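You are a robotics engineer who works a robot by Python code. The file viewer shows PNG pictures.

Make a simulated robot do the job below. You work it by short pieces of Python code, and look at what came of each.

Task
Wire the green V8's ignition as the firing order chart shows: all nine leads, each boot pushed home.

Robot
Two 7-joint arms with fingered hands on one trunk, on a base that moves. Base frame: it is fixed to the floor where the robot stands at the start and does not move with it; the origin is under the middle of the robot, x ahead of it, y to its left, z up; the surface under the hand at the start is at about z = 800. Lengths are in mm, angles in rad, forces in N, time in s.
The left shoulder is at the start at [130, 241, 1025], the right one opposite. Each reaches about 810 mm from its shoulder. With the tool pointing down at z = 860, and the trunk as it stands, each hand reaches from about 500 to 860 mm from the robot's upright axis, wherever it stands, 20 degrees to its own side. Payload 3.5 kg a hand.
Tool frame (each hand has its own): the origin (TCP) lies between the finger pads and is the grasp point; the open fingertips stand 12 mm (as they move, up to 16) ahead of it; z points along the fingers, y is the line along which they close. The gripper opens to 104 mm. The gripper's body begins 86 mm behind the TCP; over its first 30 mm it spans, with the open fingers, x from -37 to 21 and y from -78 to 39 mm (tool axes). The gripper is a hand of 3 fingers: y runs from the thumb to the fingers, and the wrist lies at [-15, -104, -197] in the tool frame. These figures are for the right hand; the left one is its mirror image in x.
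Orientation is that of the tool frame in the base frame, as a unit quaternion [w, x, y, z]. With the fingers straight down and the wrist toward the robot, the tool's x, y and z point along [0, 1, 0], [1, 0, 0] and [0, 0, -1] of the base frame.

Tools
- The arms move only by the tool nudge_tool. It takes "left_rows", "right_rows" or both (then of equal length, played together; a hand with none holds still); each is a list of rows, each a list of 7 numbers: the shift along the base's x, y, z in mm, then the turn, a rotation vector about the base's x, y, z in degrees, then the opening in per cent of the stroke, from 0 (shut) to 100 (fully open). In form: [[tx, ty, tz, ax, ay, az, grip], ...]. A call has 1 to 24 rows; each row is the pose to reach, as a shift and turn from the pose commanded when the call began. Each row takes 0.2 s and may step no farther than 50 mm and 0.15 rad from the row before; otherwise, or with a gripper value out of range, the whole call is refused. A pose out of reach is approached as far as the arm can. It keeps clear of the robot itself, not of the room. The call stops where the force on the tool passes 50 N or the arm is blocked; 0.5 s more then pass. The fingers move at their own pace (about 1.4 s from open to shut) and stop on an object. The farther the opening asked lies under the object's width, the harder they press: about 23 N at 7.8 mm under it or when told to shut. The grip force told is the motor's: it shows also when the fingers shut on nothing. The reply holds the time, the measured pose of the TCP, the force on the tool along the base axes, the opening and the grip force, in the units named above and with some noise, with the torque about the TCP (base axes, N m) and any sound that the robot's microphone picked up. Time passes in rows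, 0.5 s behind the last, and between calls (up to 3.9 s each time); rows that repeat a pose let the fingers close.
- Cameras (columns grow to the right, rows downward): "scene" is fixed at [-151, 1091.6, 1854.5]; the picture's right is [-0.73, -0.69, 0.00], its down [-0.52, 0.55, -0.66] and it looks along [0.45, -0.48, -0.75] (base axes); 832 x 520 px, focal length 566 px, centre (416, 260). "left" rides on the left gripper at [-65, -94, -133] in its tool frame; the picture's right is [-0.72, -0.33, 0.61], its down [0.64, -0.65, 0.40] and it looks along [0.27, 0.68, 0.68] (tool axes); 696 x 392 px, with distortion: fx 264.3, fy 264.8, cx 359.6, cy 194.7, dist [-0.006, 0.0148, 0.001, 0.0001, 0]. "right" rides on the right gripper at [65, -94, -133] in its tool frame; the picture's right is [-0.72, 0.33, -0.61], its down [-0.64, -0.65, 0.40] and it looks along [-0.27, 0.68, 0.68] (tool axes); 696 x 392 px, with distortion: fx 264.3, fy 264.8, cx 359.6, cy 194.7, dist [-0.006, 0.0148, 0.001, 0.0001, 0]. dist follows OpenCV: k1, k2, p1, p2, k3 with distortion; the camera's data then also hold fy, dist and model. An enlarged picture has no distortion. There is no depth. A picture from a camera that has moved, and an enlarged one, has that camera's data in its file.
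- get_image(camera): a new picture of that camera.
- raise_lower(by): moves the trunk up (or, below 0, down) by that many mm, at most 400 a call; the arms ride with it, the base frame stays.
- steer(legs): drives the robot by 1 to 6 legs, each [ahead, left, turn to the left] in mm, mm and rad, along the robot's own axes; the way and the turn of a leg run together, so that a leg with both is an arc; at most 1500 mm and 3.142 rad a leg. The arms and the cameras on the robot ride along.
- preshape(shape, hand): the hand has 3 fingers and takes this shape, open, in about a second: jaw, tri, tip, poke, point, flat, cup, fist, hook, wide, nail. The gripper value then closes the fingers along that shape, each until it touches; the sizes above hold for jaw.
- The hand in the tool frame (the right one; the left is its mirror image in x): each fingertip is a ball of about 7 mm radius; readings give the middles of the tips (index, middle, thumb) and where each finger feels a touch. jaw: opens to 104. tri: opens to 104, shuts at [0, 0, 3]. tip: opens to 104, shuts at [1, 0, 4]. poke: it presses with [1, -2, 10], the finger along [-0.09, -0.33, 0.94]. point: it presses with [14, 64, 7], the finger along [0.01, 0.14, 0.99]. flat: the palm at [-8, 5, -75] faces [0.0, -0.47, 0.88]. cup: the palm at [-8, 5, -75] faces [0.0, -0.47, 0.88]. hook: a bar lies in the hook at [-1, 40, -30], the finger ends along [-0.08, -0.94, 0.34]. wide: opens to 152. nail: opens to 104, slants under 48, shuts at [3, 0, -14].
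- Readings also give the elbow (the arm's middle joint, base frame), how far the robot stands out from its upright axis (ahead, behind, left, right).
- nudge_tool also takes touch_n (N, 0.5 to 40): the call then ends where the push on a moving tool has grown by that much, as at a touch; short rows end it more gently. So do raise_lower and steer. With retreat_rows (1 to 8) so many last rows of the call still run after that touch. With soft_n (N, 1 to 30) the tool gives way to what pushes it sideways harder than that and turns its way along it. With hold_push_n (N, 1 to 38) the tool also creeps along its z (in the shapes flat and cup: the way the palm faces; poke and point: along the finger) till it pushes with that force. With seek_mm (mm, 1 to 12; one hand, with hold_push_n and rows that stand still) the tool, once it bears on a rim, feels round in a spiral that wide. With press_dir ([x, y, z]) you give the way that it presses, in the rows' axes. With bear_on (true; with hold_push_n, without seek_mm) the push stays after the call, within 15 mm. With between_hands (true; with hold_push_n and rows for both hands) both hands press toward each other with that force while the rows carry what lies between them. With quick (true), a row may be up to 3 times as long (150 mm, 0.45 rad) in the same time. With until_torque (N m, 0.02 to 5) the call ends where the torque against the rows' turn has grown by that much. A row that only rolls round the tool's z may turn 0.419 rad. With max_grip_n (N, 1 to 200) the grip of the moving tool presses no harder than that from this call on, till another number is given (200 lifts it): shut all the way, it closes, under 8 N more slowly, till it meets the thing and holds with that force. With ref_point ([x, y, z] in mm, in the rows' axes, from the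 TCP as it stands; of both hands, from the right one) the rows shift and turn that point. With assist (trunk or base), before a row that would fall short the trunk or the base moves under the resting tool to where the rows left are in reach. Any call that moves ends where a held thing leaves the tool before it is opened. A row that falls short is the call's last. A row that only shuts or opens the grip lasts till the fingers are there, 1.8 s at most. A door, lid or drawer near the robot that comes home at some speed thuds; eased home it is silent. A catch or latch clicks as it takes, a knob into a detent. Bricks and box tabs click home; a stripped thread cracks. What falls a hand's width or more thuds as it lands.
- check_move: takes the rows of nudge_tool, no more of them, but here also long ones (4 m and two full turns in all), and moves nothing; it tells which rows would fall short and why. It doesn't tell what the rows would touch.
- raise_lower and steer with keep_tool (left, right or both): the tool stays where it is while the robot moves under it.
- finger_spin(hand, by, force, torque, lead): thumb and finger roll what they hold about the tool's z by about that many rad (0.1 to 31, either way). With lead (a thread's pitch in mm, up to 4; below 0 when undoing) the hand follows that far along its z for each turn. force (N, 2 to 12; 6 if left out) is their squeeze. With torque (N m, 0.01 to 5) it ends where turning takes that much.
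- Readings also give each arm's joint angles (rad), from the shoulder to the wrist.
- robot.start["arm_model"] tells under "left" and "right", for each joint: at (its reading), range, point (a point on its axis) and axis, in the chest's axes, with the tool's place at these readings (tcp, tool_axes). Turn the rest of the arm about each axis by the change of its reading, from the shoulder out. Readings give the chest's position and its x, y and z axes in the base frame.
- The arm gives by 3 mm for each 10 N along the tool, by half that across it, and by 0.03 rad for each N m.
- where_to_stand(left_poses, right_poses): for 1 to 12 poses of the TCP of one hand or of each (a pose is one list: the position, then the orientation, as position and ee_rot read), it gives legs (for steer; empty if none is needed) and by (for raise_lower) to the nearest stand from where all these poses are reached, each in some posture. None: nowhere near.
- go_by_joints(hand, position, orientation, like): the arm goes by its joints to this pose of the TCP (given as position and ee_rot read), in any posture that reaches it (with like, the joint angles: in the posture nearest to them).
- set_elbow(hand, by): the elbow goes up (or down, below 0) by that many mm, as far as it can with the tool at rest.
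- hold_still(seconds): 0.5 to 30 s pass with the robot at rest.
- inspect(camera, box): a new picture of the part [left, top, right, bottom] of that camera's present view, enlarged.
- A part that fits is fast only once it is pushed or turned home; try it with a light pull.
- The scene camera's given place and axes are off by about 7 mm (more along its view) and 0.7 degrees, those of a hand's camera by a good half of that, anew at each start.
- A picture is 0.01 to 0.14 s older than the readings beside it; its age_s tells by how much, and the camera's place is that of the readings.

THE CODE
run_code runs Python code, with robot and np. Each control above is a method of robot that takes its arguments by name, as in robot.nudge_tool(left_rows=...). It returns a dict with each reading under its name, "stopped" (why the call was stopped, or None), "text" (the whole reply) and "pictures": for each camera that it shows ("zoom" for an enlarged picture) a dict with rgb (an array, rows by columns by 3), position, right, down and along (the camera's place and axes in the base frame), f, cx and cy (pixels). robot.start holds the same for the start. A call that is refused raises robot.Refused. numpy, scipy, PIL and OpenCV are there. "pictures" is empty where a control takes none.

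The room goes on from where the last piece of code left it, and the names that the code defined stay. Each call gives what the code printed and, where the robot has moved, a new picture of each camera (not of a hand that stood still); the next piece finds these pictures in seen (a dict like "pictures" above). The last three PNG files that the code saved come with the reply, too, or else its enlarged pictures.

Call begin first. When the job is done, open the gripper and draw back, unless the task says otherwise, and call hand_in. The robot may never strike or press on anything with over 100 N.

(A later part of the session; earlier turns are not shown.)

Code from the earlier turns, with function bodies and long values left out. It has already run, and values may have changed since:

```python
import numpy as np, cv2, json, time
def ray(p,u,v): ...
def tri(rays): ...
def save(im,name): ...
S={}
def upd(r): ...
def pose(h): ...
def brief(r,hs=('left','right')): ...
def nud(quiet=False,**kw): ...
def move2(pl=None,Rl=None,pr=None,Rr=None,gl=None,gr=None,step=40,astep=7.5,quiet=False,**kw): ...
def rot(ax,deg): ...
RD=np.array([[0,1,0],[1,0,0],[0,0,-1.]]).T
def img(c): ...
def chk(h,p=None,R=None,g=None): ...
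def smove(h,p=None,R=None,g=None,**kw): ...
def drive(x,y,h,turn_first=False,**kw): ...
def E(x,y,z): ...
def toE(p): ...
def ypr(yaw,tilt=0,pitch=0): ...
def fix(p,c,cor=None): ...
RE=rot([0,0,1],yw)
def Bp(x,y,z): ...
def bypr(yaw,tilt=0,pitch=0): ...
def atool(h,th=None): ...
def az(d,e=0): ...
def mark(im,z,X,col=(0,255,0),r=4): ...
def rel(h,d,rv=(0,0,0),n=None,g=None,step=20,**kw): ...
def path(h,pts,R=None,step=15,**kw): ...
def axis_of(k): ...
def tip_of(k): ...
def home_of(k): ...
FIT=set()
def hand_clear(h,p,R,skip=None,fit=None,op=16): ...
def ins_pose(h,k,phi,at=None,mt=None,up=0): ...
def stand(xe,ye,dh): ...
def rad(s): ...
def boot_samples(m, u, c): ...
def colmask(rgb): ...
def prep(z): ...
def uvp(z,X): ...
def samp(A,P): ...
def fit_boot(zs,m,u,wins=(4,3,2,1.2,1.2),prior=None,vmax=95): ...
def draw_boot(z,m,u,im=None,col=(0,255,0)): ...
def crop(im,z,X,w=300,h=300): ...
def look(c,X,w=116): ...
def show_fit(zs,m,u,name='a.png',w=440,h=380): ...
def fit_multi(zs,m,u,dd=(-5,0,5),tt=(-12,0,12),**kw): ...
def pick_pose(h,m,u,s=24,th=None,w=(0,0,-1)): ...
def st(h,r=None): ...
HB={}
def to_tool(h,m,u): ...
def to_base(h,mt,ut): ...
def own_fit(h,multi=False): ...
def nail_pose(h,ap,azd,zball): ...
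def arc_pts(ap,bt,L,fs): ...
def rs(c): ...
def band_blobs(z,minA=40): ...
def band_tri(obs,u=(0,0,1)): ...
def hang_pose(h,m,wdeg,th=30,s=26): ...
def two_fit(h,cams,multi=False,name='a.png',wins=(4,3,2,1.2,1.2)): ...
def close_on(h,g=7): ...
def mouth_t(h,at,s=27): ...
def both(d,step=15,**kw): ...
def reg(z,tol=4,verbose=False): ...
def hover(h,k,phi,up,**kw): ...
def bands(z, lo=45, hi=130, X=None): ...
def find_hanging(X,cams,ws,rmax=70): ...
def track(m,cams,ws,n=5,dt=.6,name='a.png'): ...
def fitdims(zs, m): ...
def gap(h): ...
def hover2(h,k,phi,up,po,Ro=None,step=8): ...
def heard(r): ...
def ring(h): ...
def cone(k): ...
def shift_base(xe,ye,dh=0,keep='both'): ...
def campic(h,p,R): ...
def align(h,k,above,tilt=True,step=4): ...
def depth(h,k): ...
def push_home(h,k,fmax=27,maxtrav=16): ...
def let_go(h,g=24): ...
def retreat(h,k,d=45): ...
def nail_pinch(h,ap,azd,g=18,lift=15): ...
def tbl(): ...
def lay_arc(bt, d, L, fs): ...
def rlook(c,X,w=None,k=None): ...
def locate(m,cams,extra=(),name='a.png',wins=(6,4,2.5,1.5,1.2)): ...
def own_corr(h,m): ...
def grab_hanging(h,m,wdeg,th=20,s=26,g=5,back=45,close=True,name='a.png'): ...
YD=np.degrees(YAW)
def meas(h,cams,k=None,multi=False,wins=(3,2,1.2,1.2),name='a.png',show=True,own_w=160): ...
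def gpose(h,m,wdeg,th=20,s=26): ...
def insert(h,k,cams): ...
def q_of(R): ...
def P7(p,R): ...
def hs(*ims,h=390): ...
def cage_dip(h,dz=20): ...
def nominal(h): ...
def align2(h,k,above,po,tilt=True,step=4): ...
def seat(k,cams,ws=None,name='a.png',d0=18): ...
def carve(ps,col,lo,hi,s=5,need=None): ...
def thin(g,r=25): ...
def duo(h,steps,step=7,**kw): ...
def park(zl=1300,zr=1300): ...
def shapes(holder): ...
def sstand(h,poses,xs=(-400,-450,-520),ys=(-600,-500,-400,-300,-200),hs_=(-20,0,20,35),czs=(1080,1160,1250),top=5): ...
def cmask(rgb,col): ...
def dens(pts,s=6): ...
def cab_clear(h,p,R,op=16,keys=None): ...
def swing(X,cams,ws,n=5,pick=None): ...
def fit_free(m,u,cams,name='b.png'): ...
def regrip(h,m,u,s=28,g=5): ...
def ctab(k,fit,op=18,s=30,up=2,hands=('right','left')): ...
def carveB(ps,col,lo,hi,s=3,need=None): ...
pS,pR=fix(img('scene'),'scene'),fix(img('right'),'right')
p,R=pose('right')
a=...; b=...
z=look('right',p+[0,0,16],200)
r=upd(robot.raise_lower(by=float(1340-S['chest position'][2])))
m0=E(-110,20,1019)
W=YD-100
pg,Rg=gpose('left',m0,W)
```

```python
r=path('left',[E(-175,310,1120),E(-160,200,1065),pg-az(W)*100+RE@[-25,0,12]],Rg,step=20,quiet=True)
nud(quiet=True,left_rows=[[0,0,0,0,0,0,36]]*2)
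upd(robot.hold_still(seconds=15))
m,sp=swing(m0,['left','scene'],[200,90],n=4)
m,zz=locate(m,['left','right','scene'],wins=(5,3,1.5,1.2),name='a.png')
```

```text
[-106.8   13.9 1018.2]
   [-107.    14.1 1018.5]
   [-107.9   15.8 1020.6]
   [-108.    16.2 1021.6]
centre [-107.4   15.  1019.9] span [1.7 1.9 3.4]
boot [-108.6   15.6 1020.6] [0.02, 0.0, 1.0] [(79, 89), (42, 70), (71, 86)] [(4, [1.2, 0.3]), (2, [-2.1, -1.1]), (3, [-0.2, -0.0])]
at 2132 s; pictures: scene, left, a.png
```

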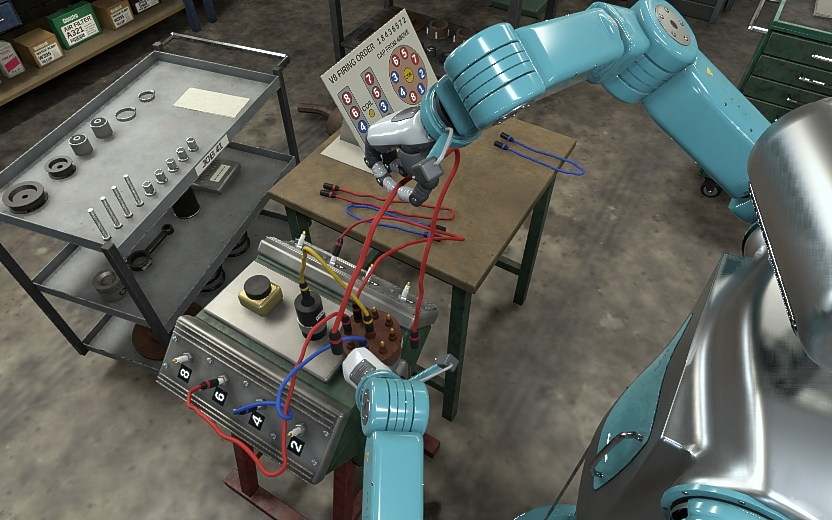

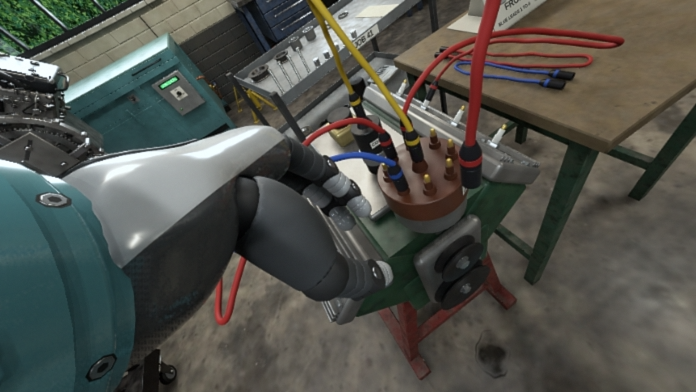

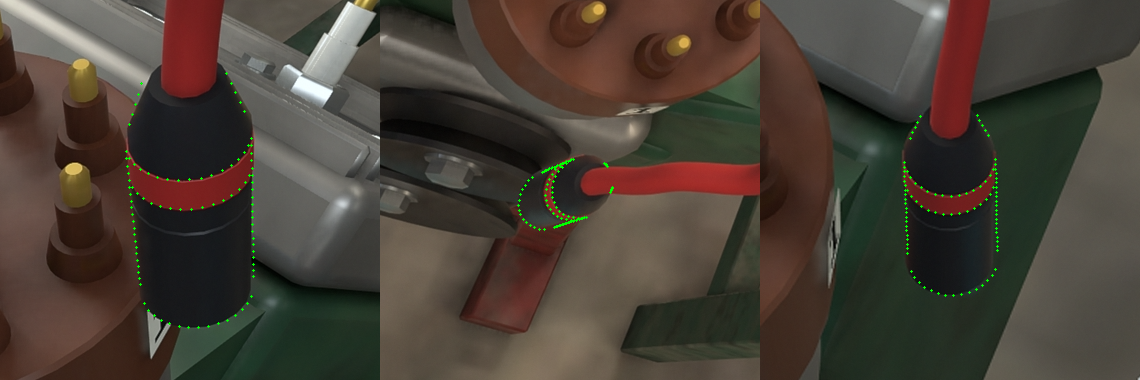

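```python
r=grab_hanging('left',m,YD-105,s=29,name='b.png')
t=S['left_fingertips'];print(t)
if r and 8<S['left_grip_width']<15:
    rel('right',[0,0,-10],step=5,quiet=True)
    po=pose('right')[0];m1=to_base('left',*HB['left'])[0];d=tip_of('c8')+[0,0,25]-m1
    r=hover2('left','c8',-107,25,po+d+[0,0,-8],None,step=7)
    zs=meas('left',['left','right','scene'],'c8',multi=True,wins=(2.5,1.5,1.2))
```

```text
own view [-0.6 -0.2 -0.4] [(81, 90)]
stop=None | l p=[205.8, 714.4, 1052.4] F=[0.4, 0.5, -0.8] w=35.3 g=0.1 || left joints allow a turn about the tool's z of: [2.443, -2.618]
stop=None | l p=[205.8, 714.6, 1052.4] F=[-0.1, 0.1, -0.2] w=10.7 g=19.5 || left joints allow a turn about the tool's z of: [2.443, -2.618]
 tips [[-8.9, 13.4, 3.9], [8.8, 13.2, 3.6], [-0.6, -8.1, 2.2]] touch [[-6.5, 9.8, 2.0], [6.0, 9.5, 5.6], [-0.6, -4.7, 1.7]]
[[-8.9, 13.4, 3.9], [8.8, 13.2, 3.6], [-0.6, -8.1, 2.2]]
stop=None | l p=[274.9, 728.6, 1029.6] F=[-0.9, -0.6, -0.6] w=11.2 g=17.3 | r p=[272.4, 755.5, 1346.5] F=[0.2, 0.0, -0.3] w=4.3 g=8.3 || left joints allow a turn about the tool's z of: [1.396, -1.745] / right joints allow a turn about the tool's z of: [0.698, -1.745]
gap 325
 in hand: mouth [11.3  4.1 37.6] s26 [ 3.4  7.  13. ] a [0.3, -0.11, 0.95] [(51, 55), (3, 8), (4, 4)] [(3, [0.9, -0.0]), (3, [-1.6, -0.0]), (1, [-0.1, -0.4])] w 11.2 g 17.3
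 to c8 : above tip 16.1 lateral(E) [ 3.8 -2.4  0. ] tilt 6.8
at 2145 s; pictures: scene, right, left, b.png, a.png
```

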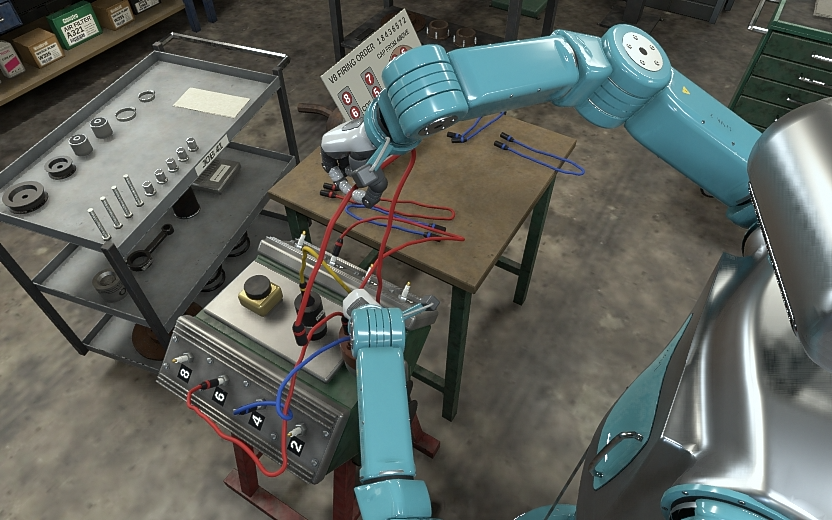

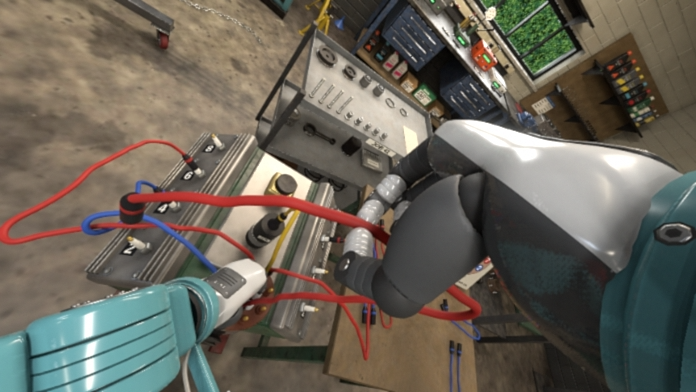

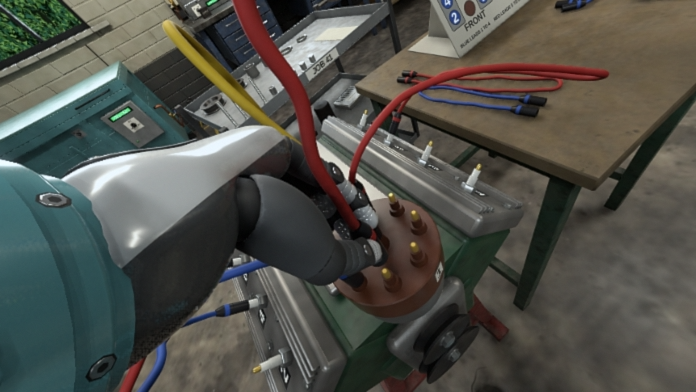

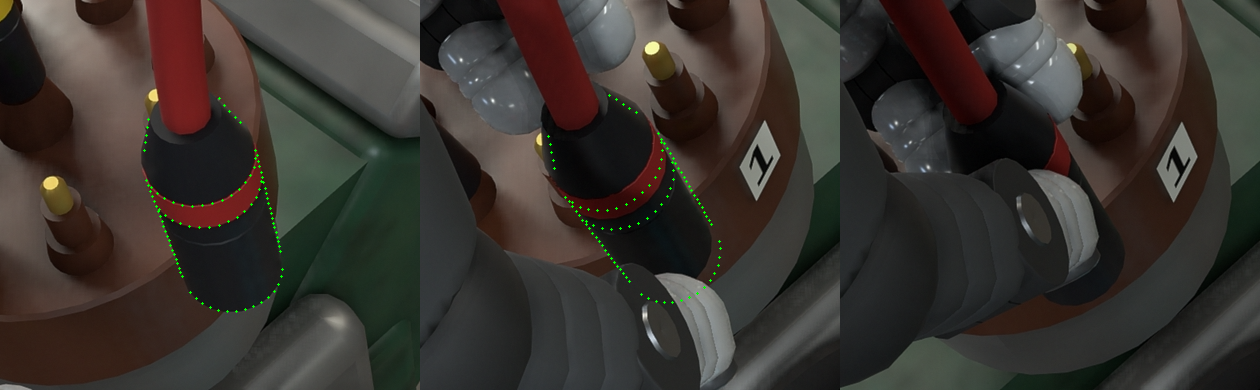

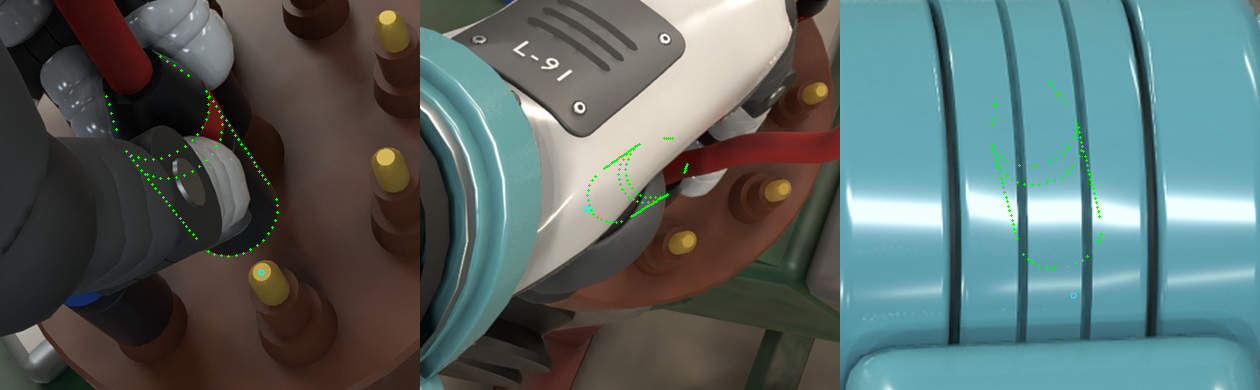

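```python
def gcentre(h):
    t=np.array(S[h+'_fingertips']);f=(t[0]+t[1])/2
    return np.array([(f[0]+t[2][0])/2,(t[2][1]+f[1])/2+1.0,(f[2]+t[2][2])/2])
def meas_own(h,k,s0=None,cams=(),name='a.png',wins=(2.5,1.5,1.2),gc=None):
    p,R=pose(h);G=p+R@(gcentre(h) if gc is None else np.array(gc,float));mt,ut=HB[h];m,u=to_base(h,mt,ut)
    if s0: m=G-u*s0
    zs=[rlook(h,m+u*8,160)]+[rlook(c,m+u*8) for c in cams]
    def pr(mm,uu):
        d=G-mm;return list((d-uu*(d@uu))*25)
    best_=None
    for ds in (0,-3,3):
        m2,u2,info=fit_boot(zs,m+u*ds,u,wins=wins,prior=pr);sc=sum(a for a,b in info)
        if best_ is None or sc>best_[0]: best_=(sc,m2,u2,info)
    sc,m2,u2,info=best_;HB[h]=to_tool(h,m2,u2);mt,ut=HB[h];d=G-m2
    print(' in hand: mouth',mt.round(1),'s %.1f'%(d@u2),'off',((d-u2*(d@u2))@R).round(1),'a',(-ut).round(2).tolist(),info,[z['reg'] for z in zs],'gc',gcentre(h).round(1))
    a=axis_of(k);d=m2-tip_of(k);print(' to',k,': above tip %.1f'%(-d@a),'lateral(E)',((d-a*(d@a))@RE).round(1),'tilt %.1f'%np.degrees(np.arccos(min(1,-u2@a))))
    ims=[]
    for z in zs:
        im=draw_boot(z,m2,u2);mark(im,z,tip_of(k),(0,255,255),3);ims.append(crop(im,z,m2+u2*12,420,390))
    save(np.hstack(ims),name)
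at=atool('left',np.radians(17));HB['left']=(np.array([0,1,3.])+at*29,-at)
meas_own('left','c8',s0=29)
```

```text
in hand: mouth [ 8.3  1.2 31.9] s 29.9 off [ 0. -0. -0.] a [0.29, -0.03, 0.96] [(42, 56)] [(3, [1.0, 0.1])] gc [-0.2  2.2  3.2]
 to c8 : above tip 22.5 lateral(E) [ 0.8 -2.3  0. ] tilt 4.1
at 2145 s; pictures: a.png
```

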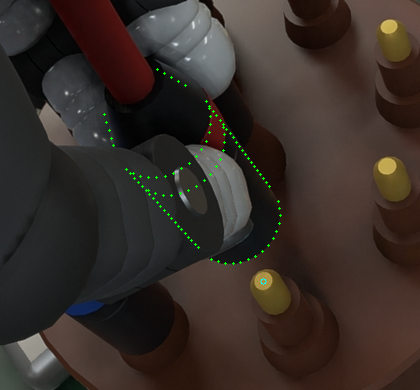

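```python
align2('left','c8',5,pose('right')[0]+[0,0,-35])
meas_own('left','c8');print(S['left_contact_force'],S['right_contact_force'])
```

```text
in hand: mouth [ 8.   3.3 32.1] s 30.1 off [ 0. -0. -0.] a [0.27, 0.04, 0.96] [(35, 47)] [(3, [0.7, 0.3])] gc [-0.2  2.2  3.2]
 to c8 : above tip 4.8 lateral(E) [1.  0.2 0. ] tilt 3.8
[-0.9, -0.1, -0.3] [0.0, 0.4, -0.6]
at 2148 s; pictures: scene, right, left, a.png
```

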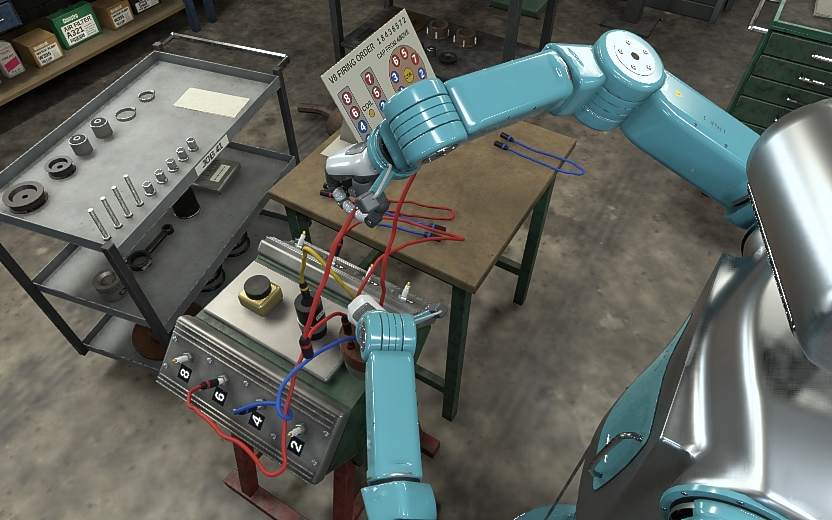

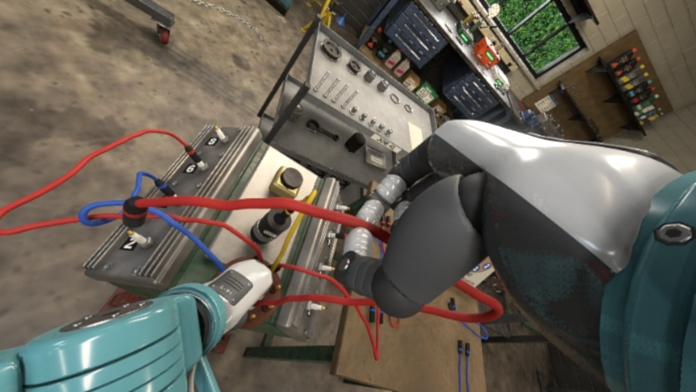

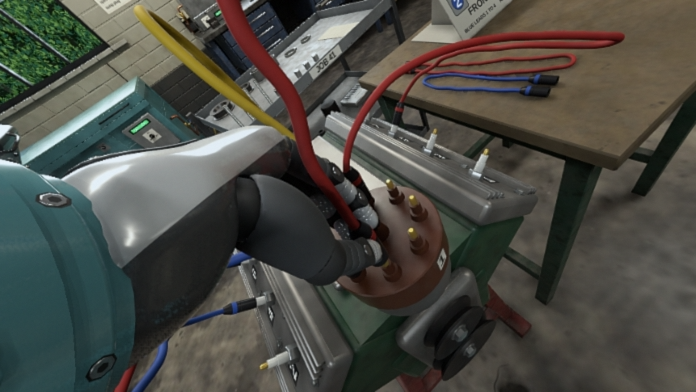

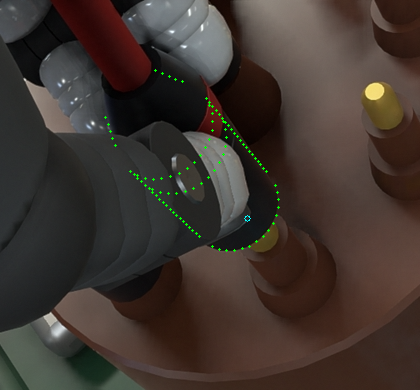

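```python
ok=insert('left','c8',['left'])
```

```text
stop=stopped in row 10 (left hand): the force on the tool changed by as much as was asked; the commanded pose now lies on the row's line, as far along as the tool got | l p=[272.5, 727.6, 995.6] F=[-0.1, -0.5, -0.4] w=11.1 g=18.6 || left joints allow a turn about the tool's z of: [1.396, -1.745] / stopped in row 10 (left hand): the force on the tool changed by as much as was asked; the commanded pose now lies on the row's line, as far along as the tool got
first stop at depth 11.7 True
  depth~13.9 F=3.8 side=2.1 w=11.2 g=22 
  depth~14.2 F=4.3 side=1.3 w=11.3 g=22 
  depth~17.5 F=7.5 side=2.0 w=11.3 g=22 
  depth~17.3 F=12.0 side=0.5 w=11.1 g=22 
  depth~17.8 F=12.5 side=1.5 w=11.2 g=22 
  depth~18.5 F=14.6 side=1.9 w=11.2 g=22 
  depth~18.3 F=15.8 side=1.0 w=12.7 g=22 
  depth~22.7 F=13.9 side=1.1 w=12.8 g=22 ['heard: snap']
  depth~23.0 F=18.7 side=2.4 w=12.9 g=22 
  snapped True F after easing [0.3, 0.0, 8.8]
at 2160 s; pictures: scene, left, a.png
```

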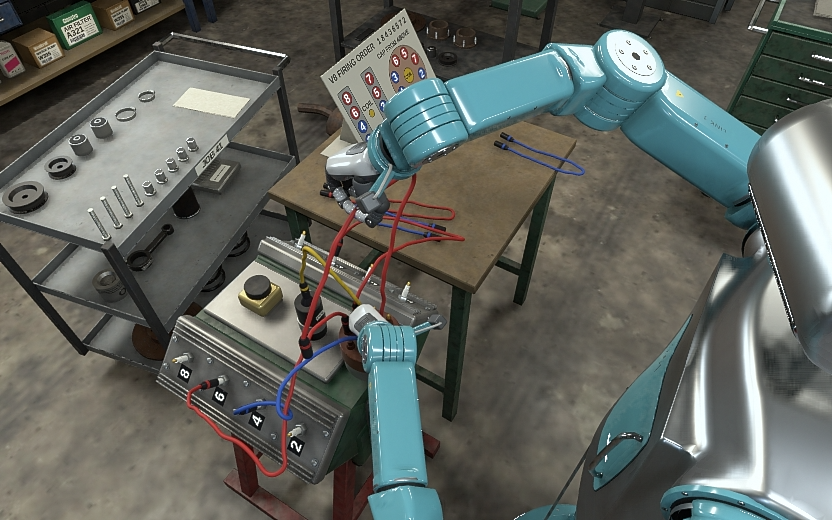

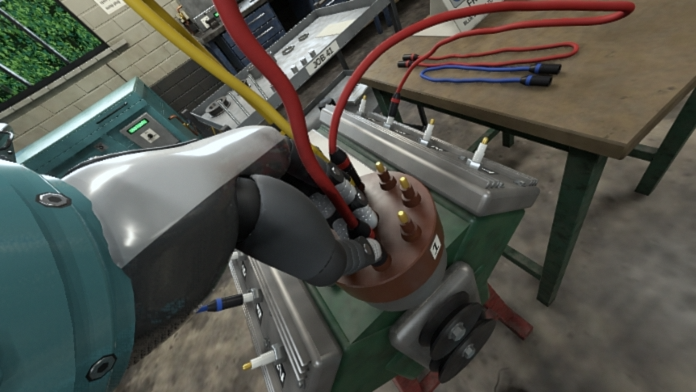

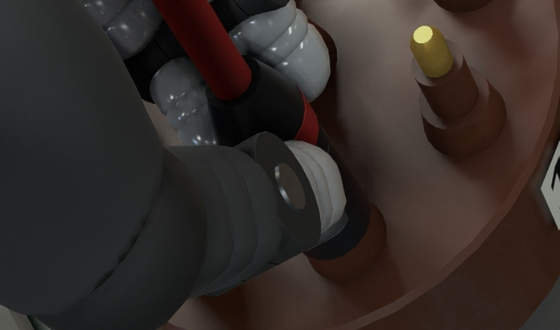

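```python
let_go('left',20);FIT.add('c8')
p=pose('left')[0]
r=path('left',[p+RE@[-1,3,25],p+RE@[-12,22,55],p+RE@[-50,75,80]],step=6,touch_n=4,quiet=True)
seat('c8',['left','right'],name='b.png')
r=path('left',[E(-150,230,1110),E(-120,340,1150)],step=15,quiet=True)
seat('c8',['scene','right'],{'scene':70},name='c.png');seat('c4',['scene','right'],{'scene':70},name='d.png')
```

```text
c8 depth 19.7 lateral [0.3 0.1 0. ] tilt 1.2 [(87, 92), (36, 62)]
c8 depth 19.7 lateral [ 0.3 -0.   0. ] tilt 1.3 [(77, 91), (37, 61)]
c4 depth 19.3 lateral [ 0.1 -0.1  0. ] tilt 3.7 [(81, 89), (46, 71)]
at 2173 s; pictures: scene, left, b.png, c.png, d.png
```

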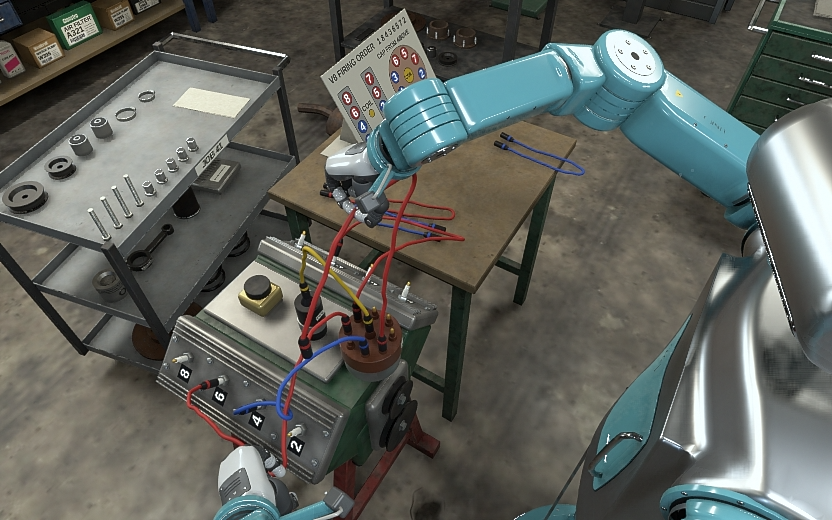

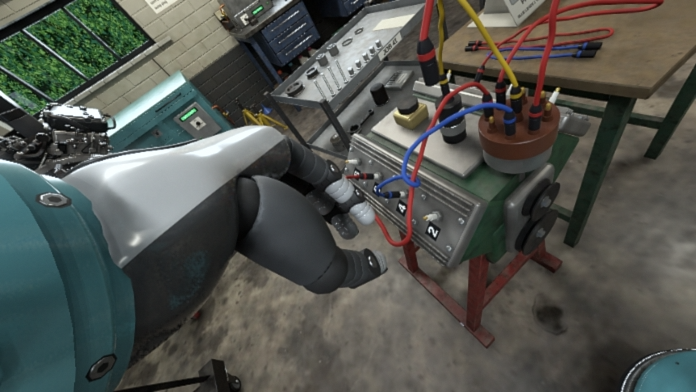

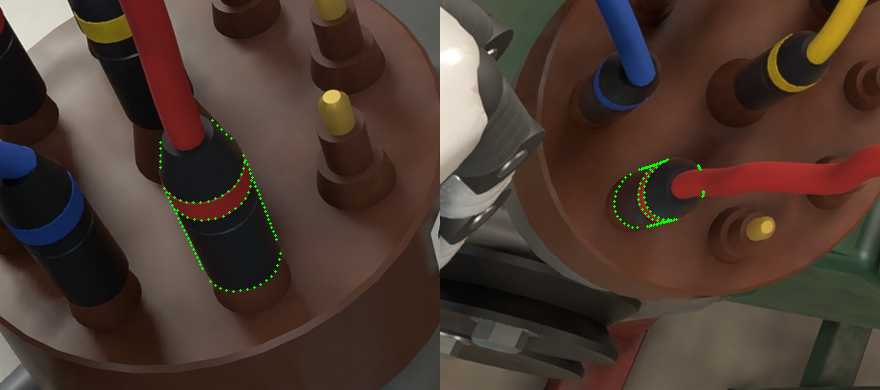

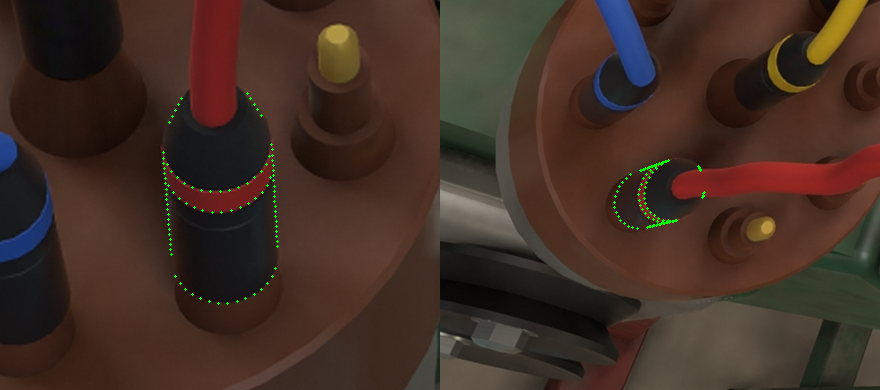

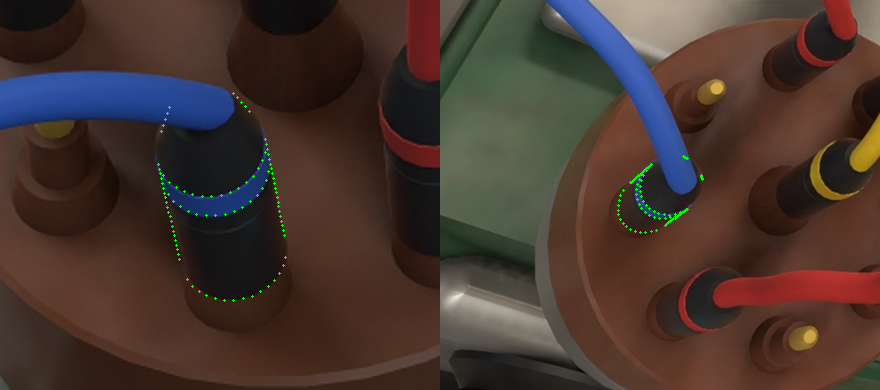

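```python
p,R=pose('right');m0=p+R@[137,-13,167];print(toE(m0));W=YD-90
pg,Rg=gpose('left',m0,W)
r=path('left',[pg-az(W)*100+RE@[-25,0,12]],Rg,step=20,quiet=True)
nud(quiet=True,left_rows=[[0,0,0,0,0,0,36]]*2)
upd(robot.hold_still(seconds=12))
m,sp=swing(m0,['left','scene'],[220,100],n=3)
m,zz=locate(m,['left','right','scene'],wins=(5,3,1.5,1.2),name='b.png')
```

```text
[ -21.4  179.9 1143.8]
   [ -19.9  170.1 1133.1]
centre [ -19.9  170.1 1133.1] span [0. 0. 0.]
boot [ -23.5  173.1 1140. ] [0.0, 0.01, 1.0] [(70, 90), (45, 86), (82, 91)] [(2, [0.3, 1.8]), (2, [-1.1, -1.0]), (3, [-0.2, 0.0])]
at 2190 s; pictures: scene, left, b.png
```

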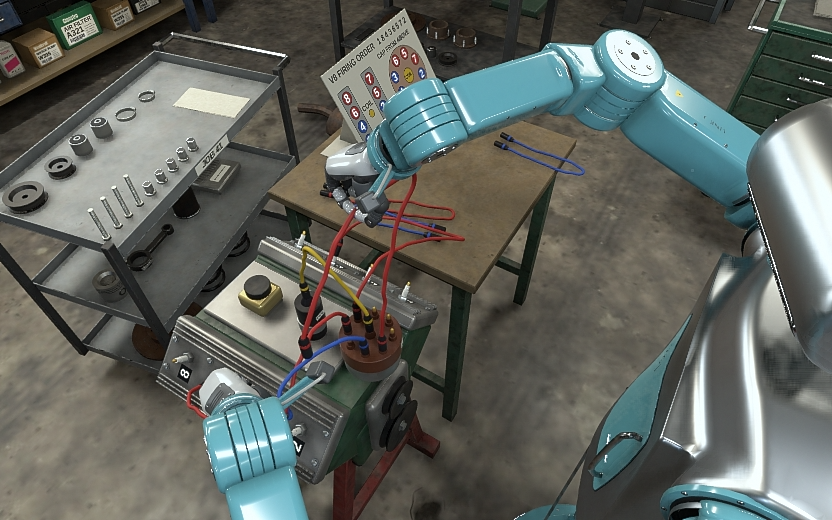

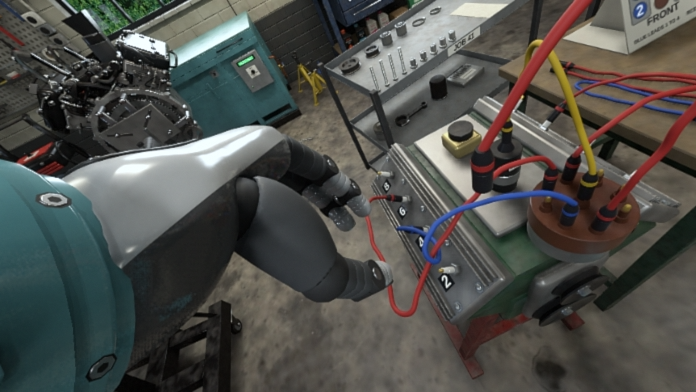

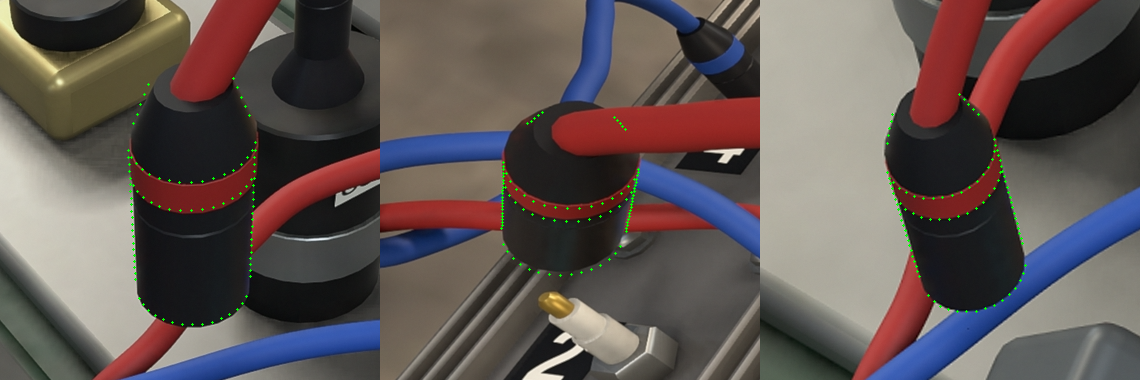

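```python
r=grab_hanging('left',m,W,s=27)
mt,ut=HB['left']
for phi in (-100,-80,-60,-40,-20,0,20):
    p,R=ins_pose('left','p8',phi,-ut,mt,0);p2,_=ins_pose('left','p8',phi,-ut,mt,45)
    print(phi,toE(p+R@[15,-104,-197]).round(),toE(p+R@[-65,-94,-133]).round(),cab_clear('left',p,R)[:2],cab_clear('left',p2,R)[:2],hand_clear('left',p,R,'p8'))
```

```text
own view [-0.7 -0.1 -0.5] [(75, 91)]
stop=None | l p=[254.5, 883.5, 1170.5] F=[-1.0, 0.2, -0.3] w=36.9 g=0.1 || left joints allow a turn about the tool's z of: [1.92, -2.094]
stop=None | l p=[254.3, 883.3, 1170.6] F=[1.1, 0.2, 0.3] w=12.7 g=22.5 || left joints allow a turn about the tool's z of: [1.92, -2.094]
 tips [[-8.5, 9.7, 2.4], [10.0, 13.0, 3.2], [-1.5, -10.4, 1.2]] touch [[-5.1, 7.0, 1.8], [6.7, 8.9, 2.8], [0.3, -5.0, 1.0]]
-100 [255. 416. 913.] [248. 324. 959.] (54, '6') (72, '6') (38.5, 'cover1')
-80 [226. 390. 939.] [253. 301. 982.] (47, '6') (68, '6') (38.5, 'cover1')
-60 [212. 359. 970.] [ 269.  280. 1003.] (26, '6') (60, '6') (38.5, 'cover1')
-40 [ 213.  326. 1003.] [ 294.  264. 1019.] (19, '6') (54, '6') (38.5, 'cover1')
-20 [ 231.  296. 1034.] [ 325.  256. 1027.] (32, '6') (63, '6') (38.5, 'cover1')
0 [ 262.  271. 1058.] [ 359.  255. 1028.] (52, '6') (78, '6') (38.5, 'cover1')
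20 [ 302.  256. 1074.] [ 390.  263. 1020.] (49, '6') (62, '6') (38.5, 'cover1')
at 2197 s; pictures: scene, left, a.png
```

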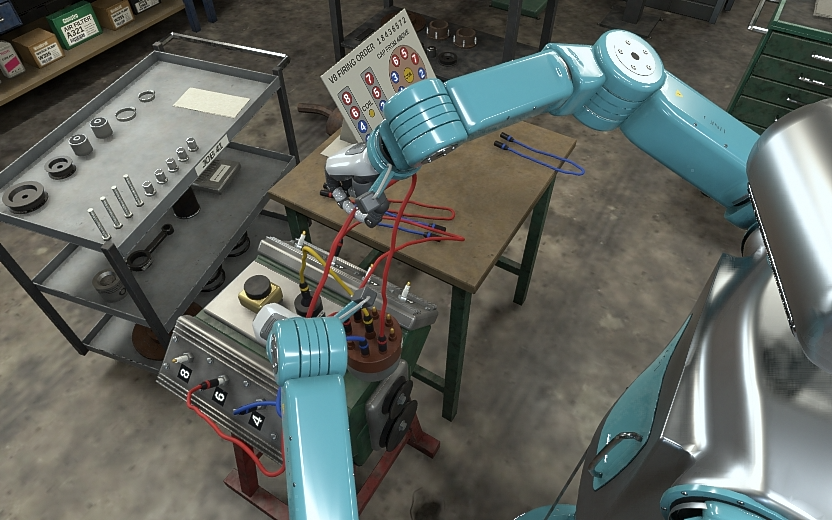

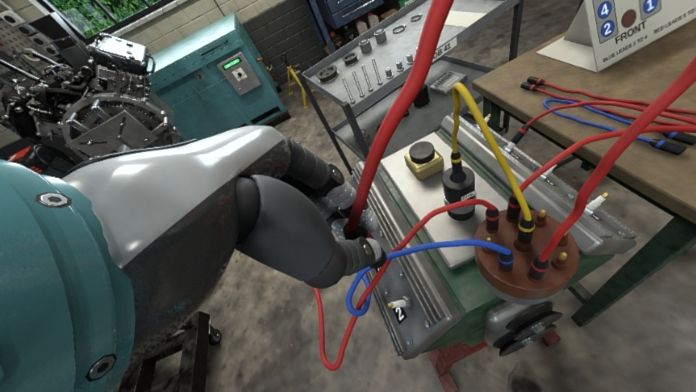

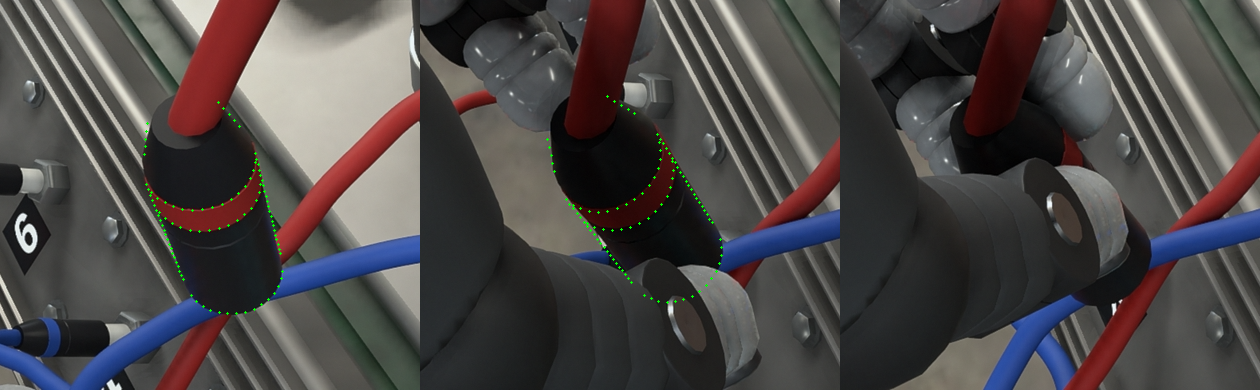

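```python
shift_base(-500,70)
r=duo('left',[((90,215,1110),(65,90,1290))],step=9)
if r:
    shift_base(-415,90)
    r=upd(robot.raise_lower(by=-70,keep_tool='both'));brief(r)
    r=duo('left',[((200,230,1040),(165,110,1215))],step=9)
print(np.round(S['left_joint angles'],2),np.round(S['right_joint angles'],2),S['right_grip_width'])
p,R=ins_pose('left','p8',-40,-ut,mt,45);print(chk('left',p,R))
```

```text
stop=None | l p=[255.4, 882.4, 1170.4] F=[-0.3, -0.8, 1.1] w=12.2 g=20.2 | r p=[270.2, 754.1, 1312.3] F=[-0.4, 0.1, -0.6] w=4.3 g=8.0
base E [-508.8   66.1] -0.1
gap 186 [0.1, 0.8, 0.2] [0.2, 0.0, 0.1] w 12.1 20.2
stop=None | l p=[359.0, 951.3, 1138.4] F=[-0.1, 0.1, -0.1] w=11.6 g=18.9 | r p=[362.3, 821.1, 1269.6] F=[-0.5, -0.1, 0.1] w=4.4 g=7.9
base E [-409.2   93.4] 0.1
stop=None | l p=[357.9, 951.2, 1139.7] F=[-0.6, 0.6, -0.4] w=11.5 g=19.0 | r p=[363.5, 822.0, 1271.8] F=[-0.9, -1.4, -1.2] w=4.4 g=7.8
gap 179 [-0.4, 0.0, 0.4] [-0.7, 0.1, -0.1] w 11.5 18.5
[ 1.1  0.5 -0.8  1.5  0.9 -1.3  0.8] [ 1.9  0.  -1.6  1.2  1.2 -1.5  1.4] 4.1
(False, 'left hand would fall short: row 8, 9 (row 8: the arm is stretched; short by 24.0 mm and 0.122 rad; the last pose is in reach with the trunk moved by -150.0 mm; with assist the robot looks for a place from which the rows are in reach)\nleft fingertips at the last pose, as now bent (base frame): [[608.0, 1043.0, 889.0], [598.0, 1046.0, 875.0], [592.0, 1031.0, 894.0]]')
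at 2211 s; pictures: scene, right, left
```

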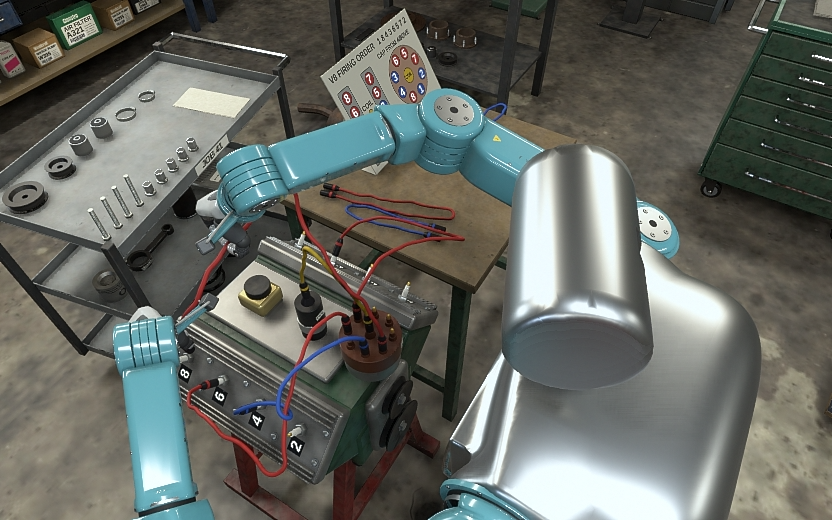

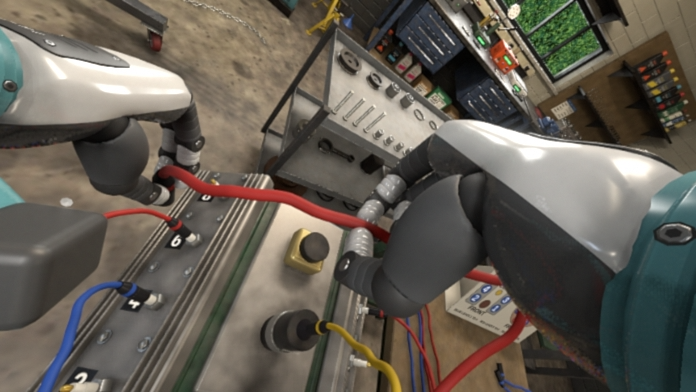

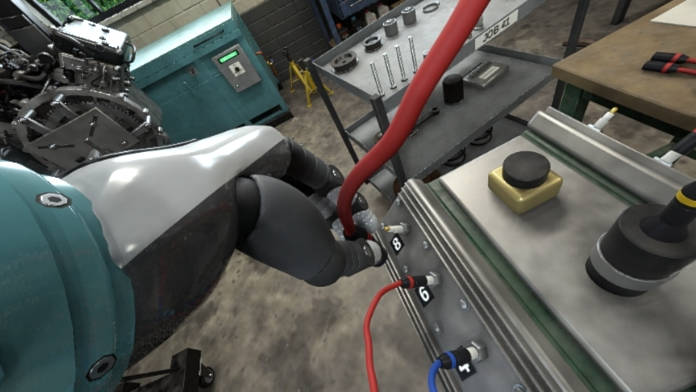

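```python
r=upd(robot.raise_lower(by=-80,keep_tool='both'));brief(r);print(S['chest position'])
ph,Rh=ins_pose('left','p8',-45,-ut,mt,48)
pm=ph+RE@[-45,15,65];print(toE(pm),chk('left',pm,Rh)[0],chk('right',E(165,165,1120))[0])
r=move2(pm,Rh,E(165,165,1120),None,step=9,astep=4);print(gap('left'))
if not r['stopped']:
    nud(quiet=True,right_rows=[[0,0,0,0,0,0,g] for g in (10,20,35,50,70,90,100,100)],max_grip_n=200)
    r=rel('right',RE@[0,-10,70],step=7,touch_n=2.5)
    upd(robot.hold_still(seconds=2));print(S['left_grip_width'],S['left_grip_force'])
```

```text
stop=None | l p=[460.7, 987.0, 1069.0] F=[-0.5, 0.1, -0.2] w=11.5 g=19.2 | r p=[452.9, 862.8, 1194.4] F=[0.4, -0.8, 0.6] w=4.1 g=7.5
[-55.5, 735.0, 1193.4]
[297.7 267.4 955.5] True True
stop=stopped in row 18 (left hand): the held thing left the tool; the commanded pose is now the measured one | l p=[548.9, 1046.3, 955.4] F=[-0.2, -0.3, 0.4] w=4.6 g=10.5 | r p=[444.0, 917.3, 1119.7] F=[0.7, 0.3, -0.8] w=1.0 g=8.3 || left joints allow a turn about the tool's z of: [0.698, -0.698] / right joints allow a turn about the tool's z of: [0.349, -1.745] / stopped in row 18 (left hand): the held thing left the tool; the commanded pose is now the measured one
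245.8870898277483
at 2217 s; pictures: scene, right, left
```

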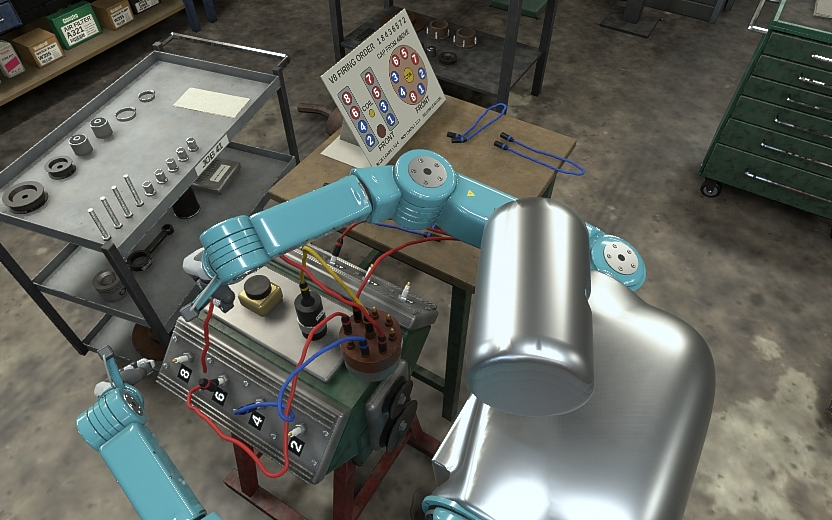

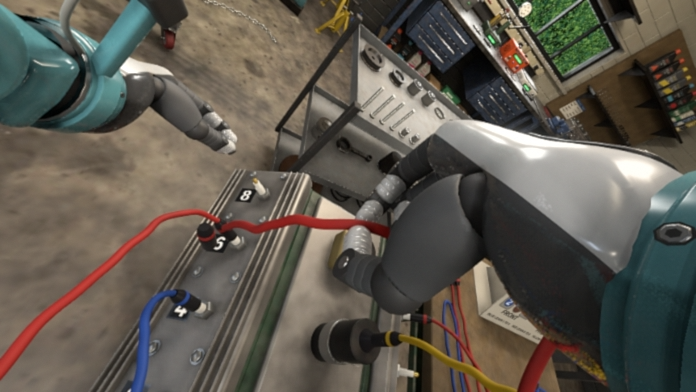

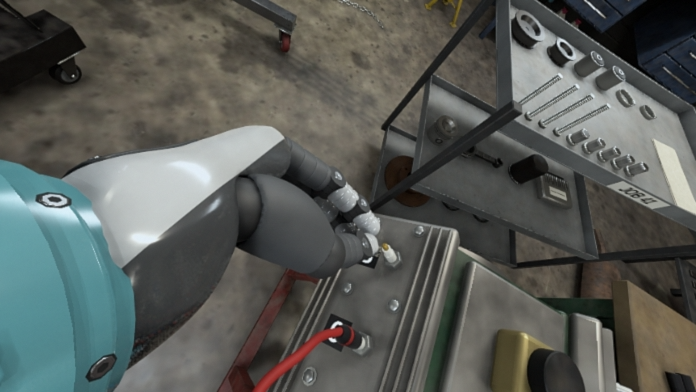

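```python
nud(quiet=True,left_rows=[[0,0,0,0,0,0,36]]*3)
pg,Rg=gpose('left',E(170,250,1060),YD-90)
r=path('left',[E(270,360,1010),E(170,410,1080)],Rg,step=20,quiet=True)
r=path('right',[E(150,120,1220)],step=8,touch_n=3,quiet=True);print(S['right_grip_width'])
upd(robot.hold_still(seconds=30))
p,R=pose('right');m0=p+R@[125,-5,175];print(toE(m0))
zs,out=find_hanging(m0+[0,0,25],['left','right'],[260,260],rmax=90)
print([(toE(m).round(1),round(e,2)) for m,e in out])
seat('c8',['scene','left'],{'scene':70},name='b.png')
save(hs(zs[0]['rgb'],zs[1]['rgb']),'a.png')
```

```text
1.1
[ 170.2  243.  1044.4]
[(array([ 160.5,  212.1, 1017.2]), 0.06)]
c8 depth 63.6 lateral [ 16.2 -21.4   0. ] tilt 1.5 [(81, 93), (0, 0)]
at 2261 s; pictures: scene, right, left, b.png, a.png
```

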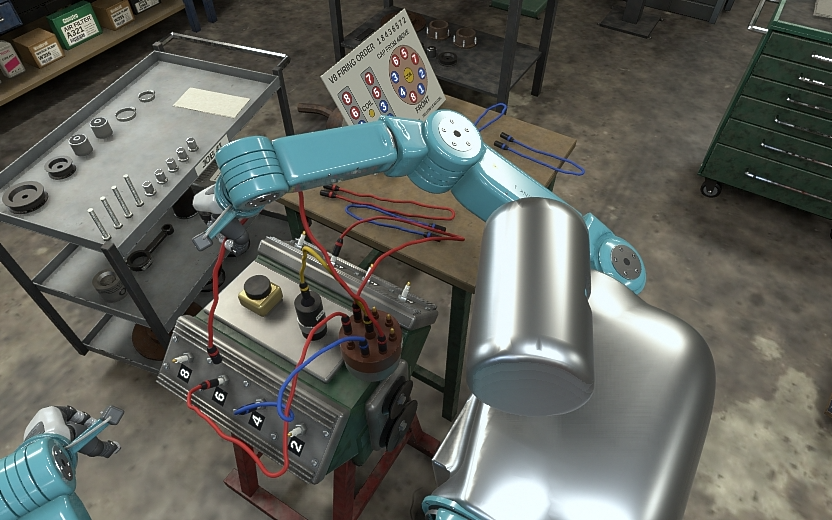

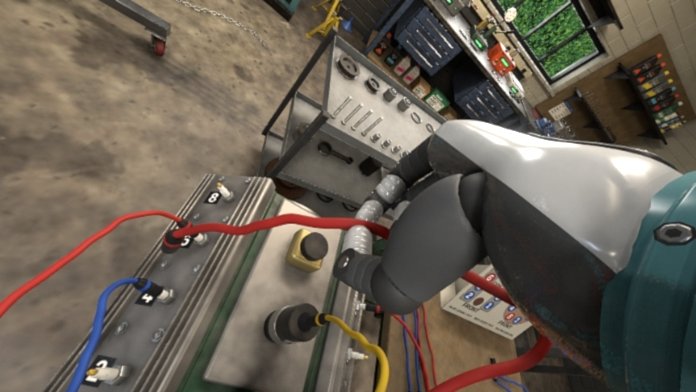

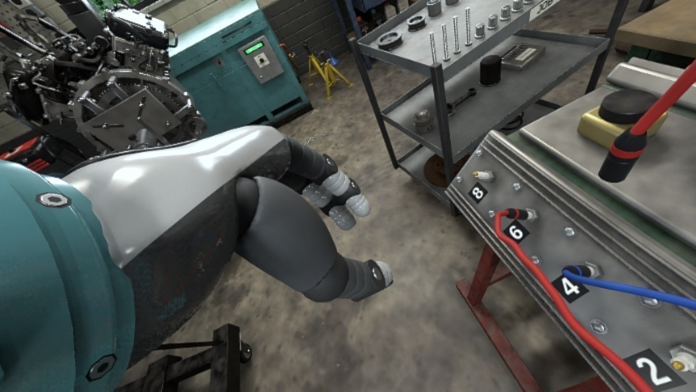

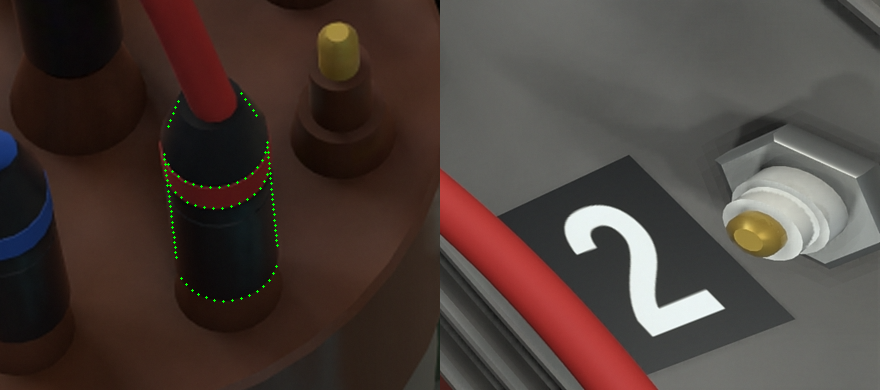

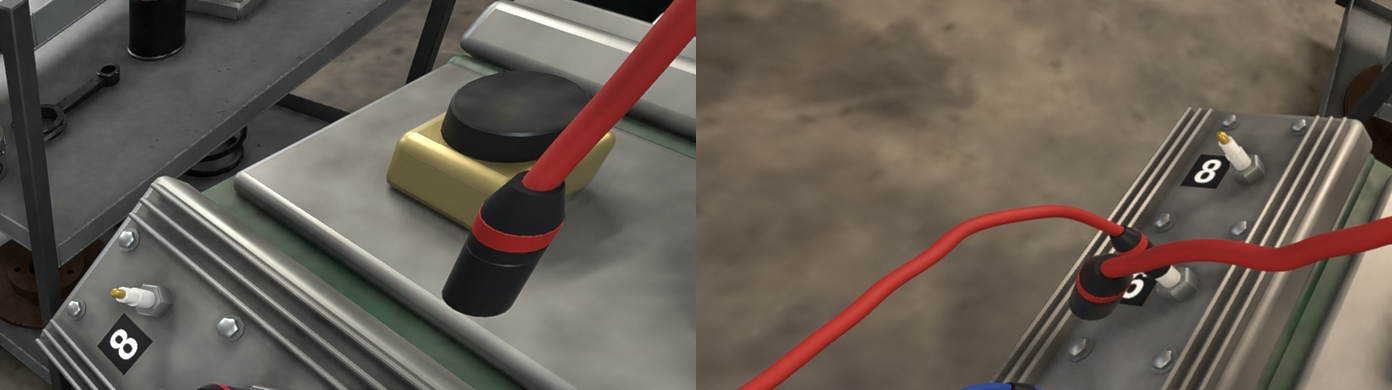

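```python
m=out[0][0];W=YD-90
pg,Rg=gpose('left',m,W)
r=path('left',[pg-az(W)*95+RE@[-10,0,15]],Rg,step=20,quiet=True)
upd(robot.hold_still(seconds=10))
m,zz=locate(m,['left','right','scene'],wins=(7,5,3,1.5,1.2),name='b.png')
upd(robot.hold_still(seconds=.7))
m1,zz=locate(m,['left','right','scene'],wins=(4,2.5,1.5,1.2),name='b.png')
if np.linalg.norm(m1-m)<2.5:
    r=grab_hanging('left',(m+m1)/2,W,s=27);print(gap('left'))
```

```text
boot [ 160.9  212.1 1015.3] [0.01, -0.01, 1.0] [(76, 93), (61, 85), (76, 94)] [None, (1, [0.4, 0.0]), (1, [-0.3, -0.2])]
boot [ 160.7  212.1 1015.3] [0.01, -0.01, 1.0] [(78, 92), (61, 83), (79, 94)] [None, (1, [0.5, -0.1]), (1, [-0.3, -0.2])]
own view [-0.1  0.8 -0.1] [(85, 91)]
stop=None | l p=[428.2, 962.7, 1047.0] F=[-0.5, -0.6, 1.0] w=38.4 g=0.1 || left joints allow a turn about the tool's z of: [2.269, -2.269]
stop=None | l p=[428.2, 963.0, 1047.0] F=[-0.3, -1.0, 0.8] w=14.6 g=16.1 || left joints allow a turn about the tool's z of: [2.269, -2.269]
 tips [[-8.9, 12.5, 2.7], [9.3, 13.5, 3.3], [-1.2, -10.5, 1.5]] touch [[-5.7, 9.4, 1.1], [7.1, 10.0, 3.5], [0.3, -4.6, 1.5]]
200.30697454997642
at 2280 s; pictures: scene, left, b.png, a.png
```

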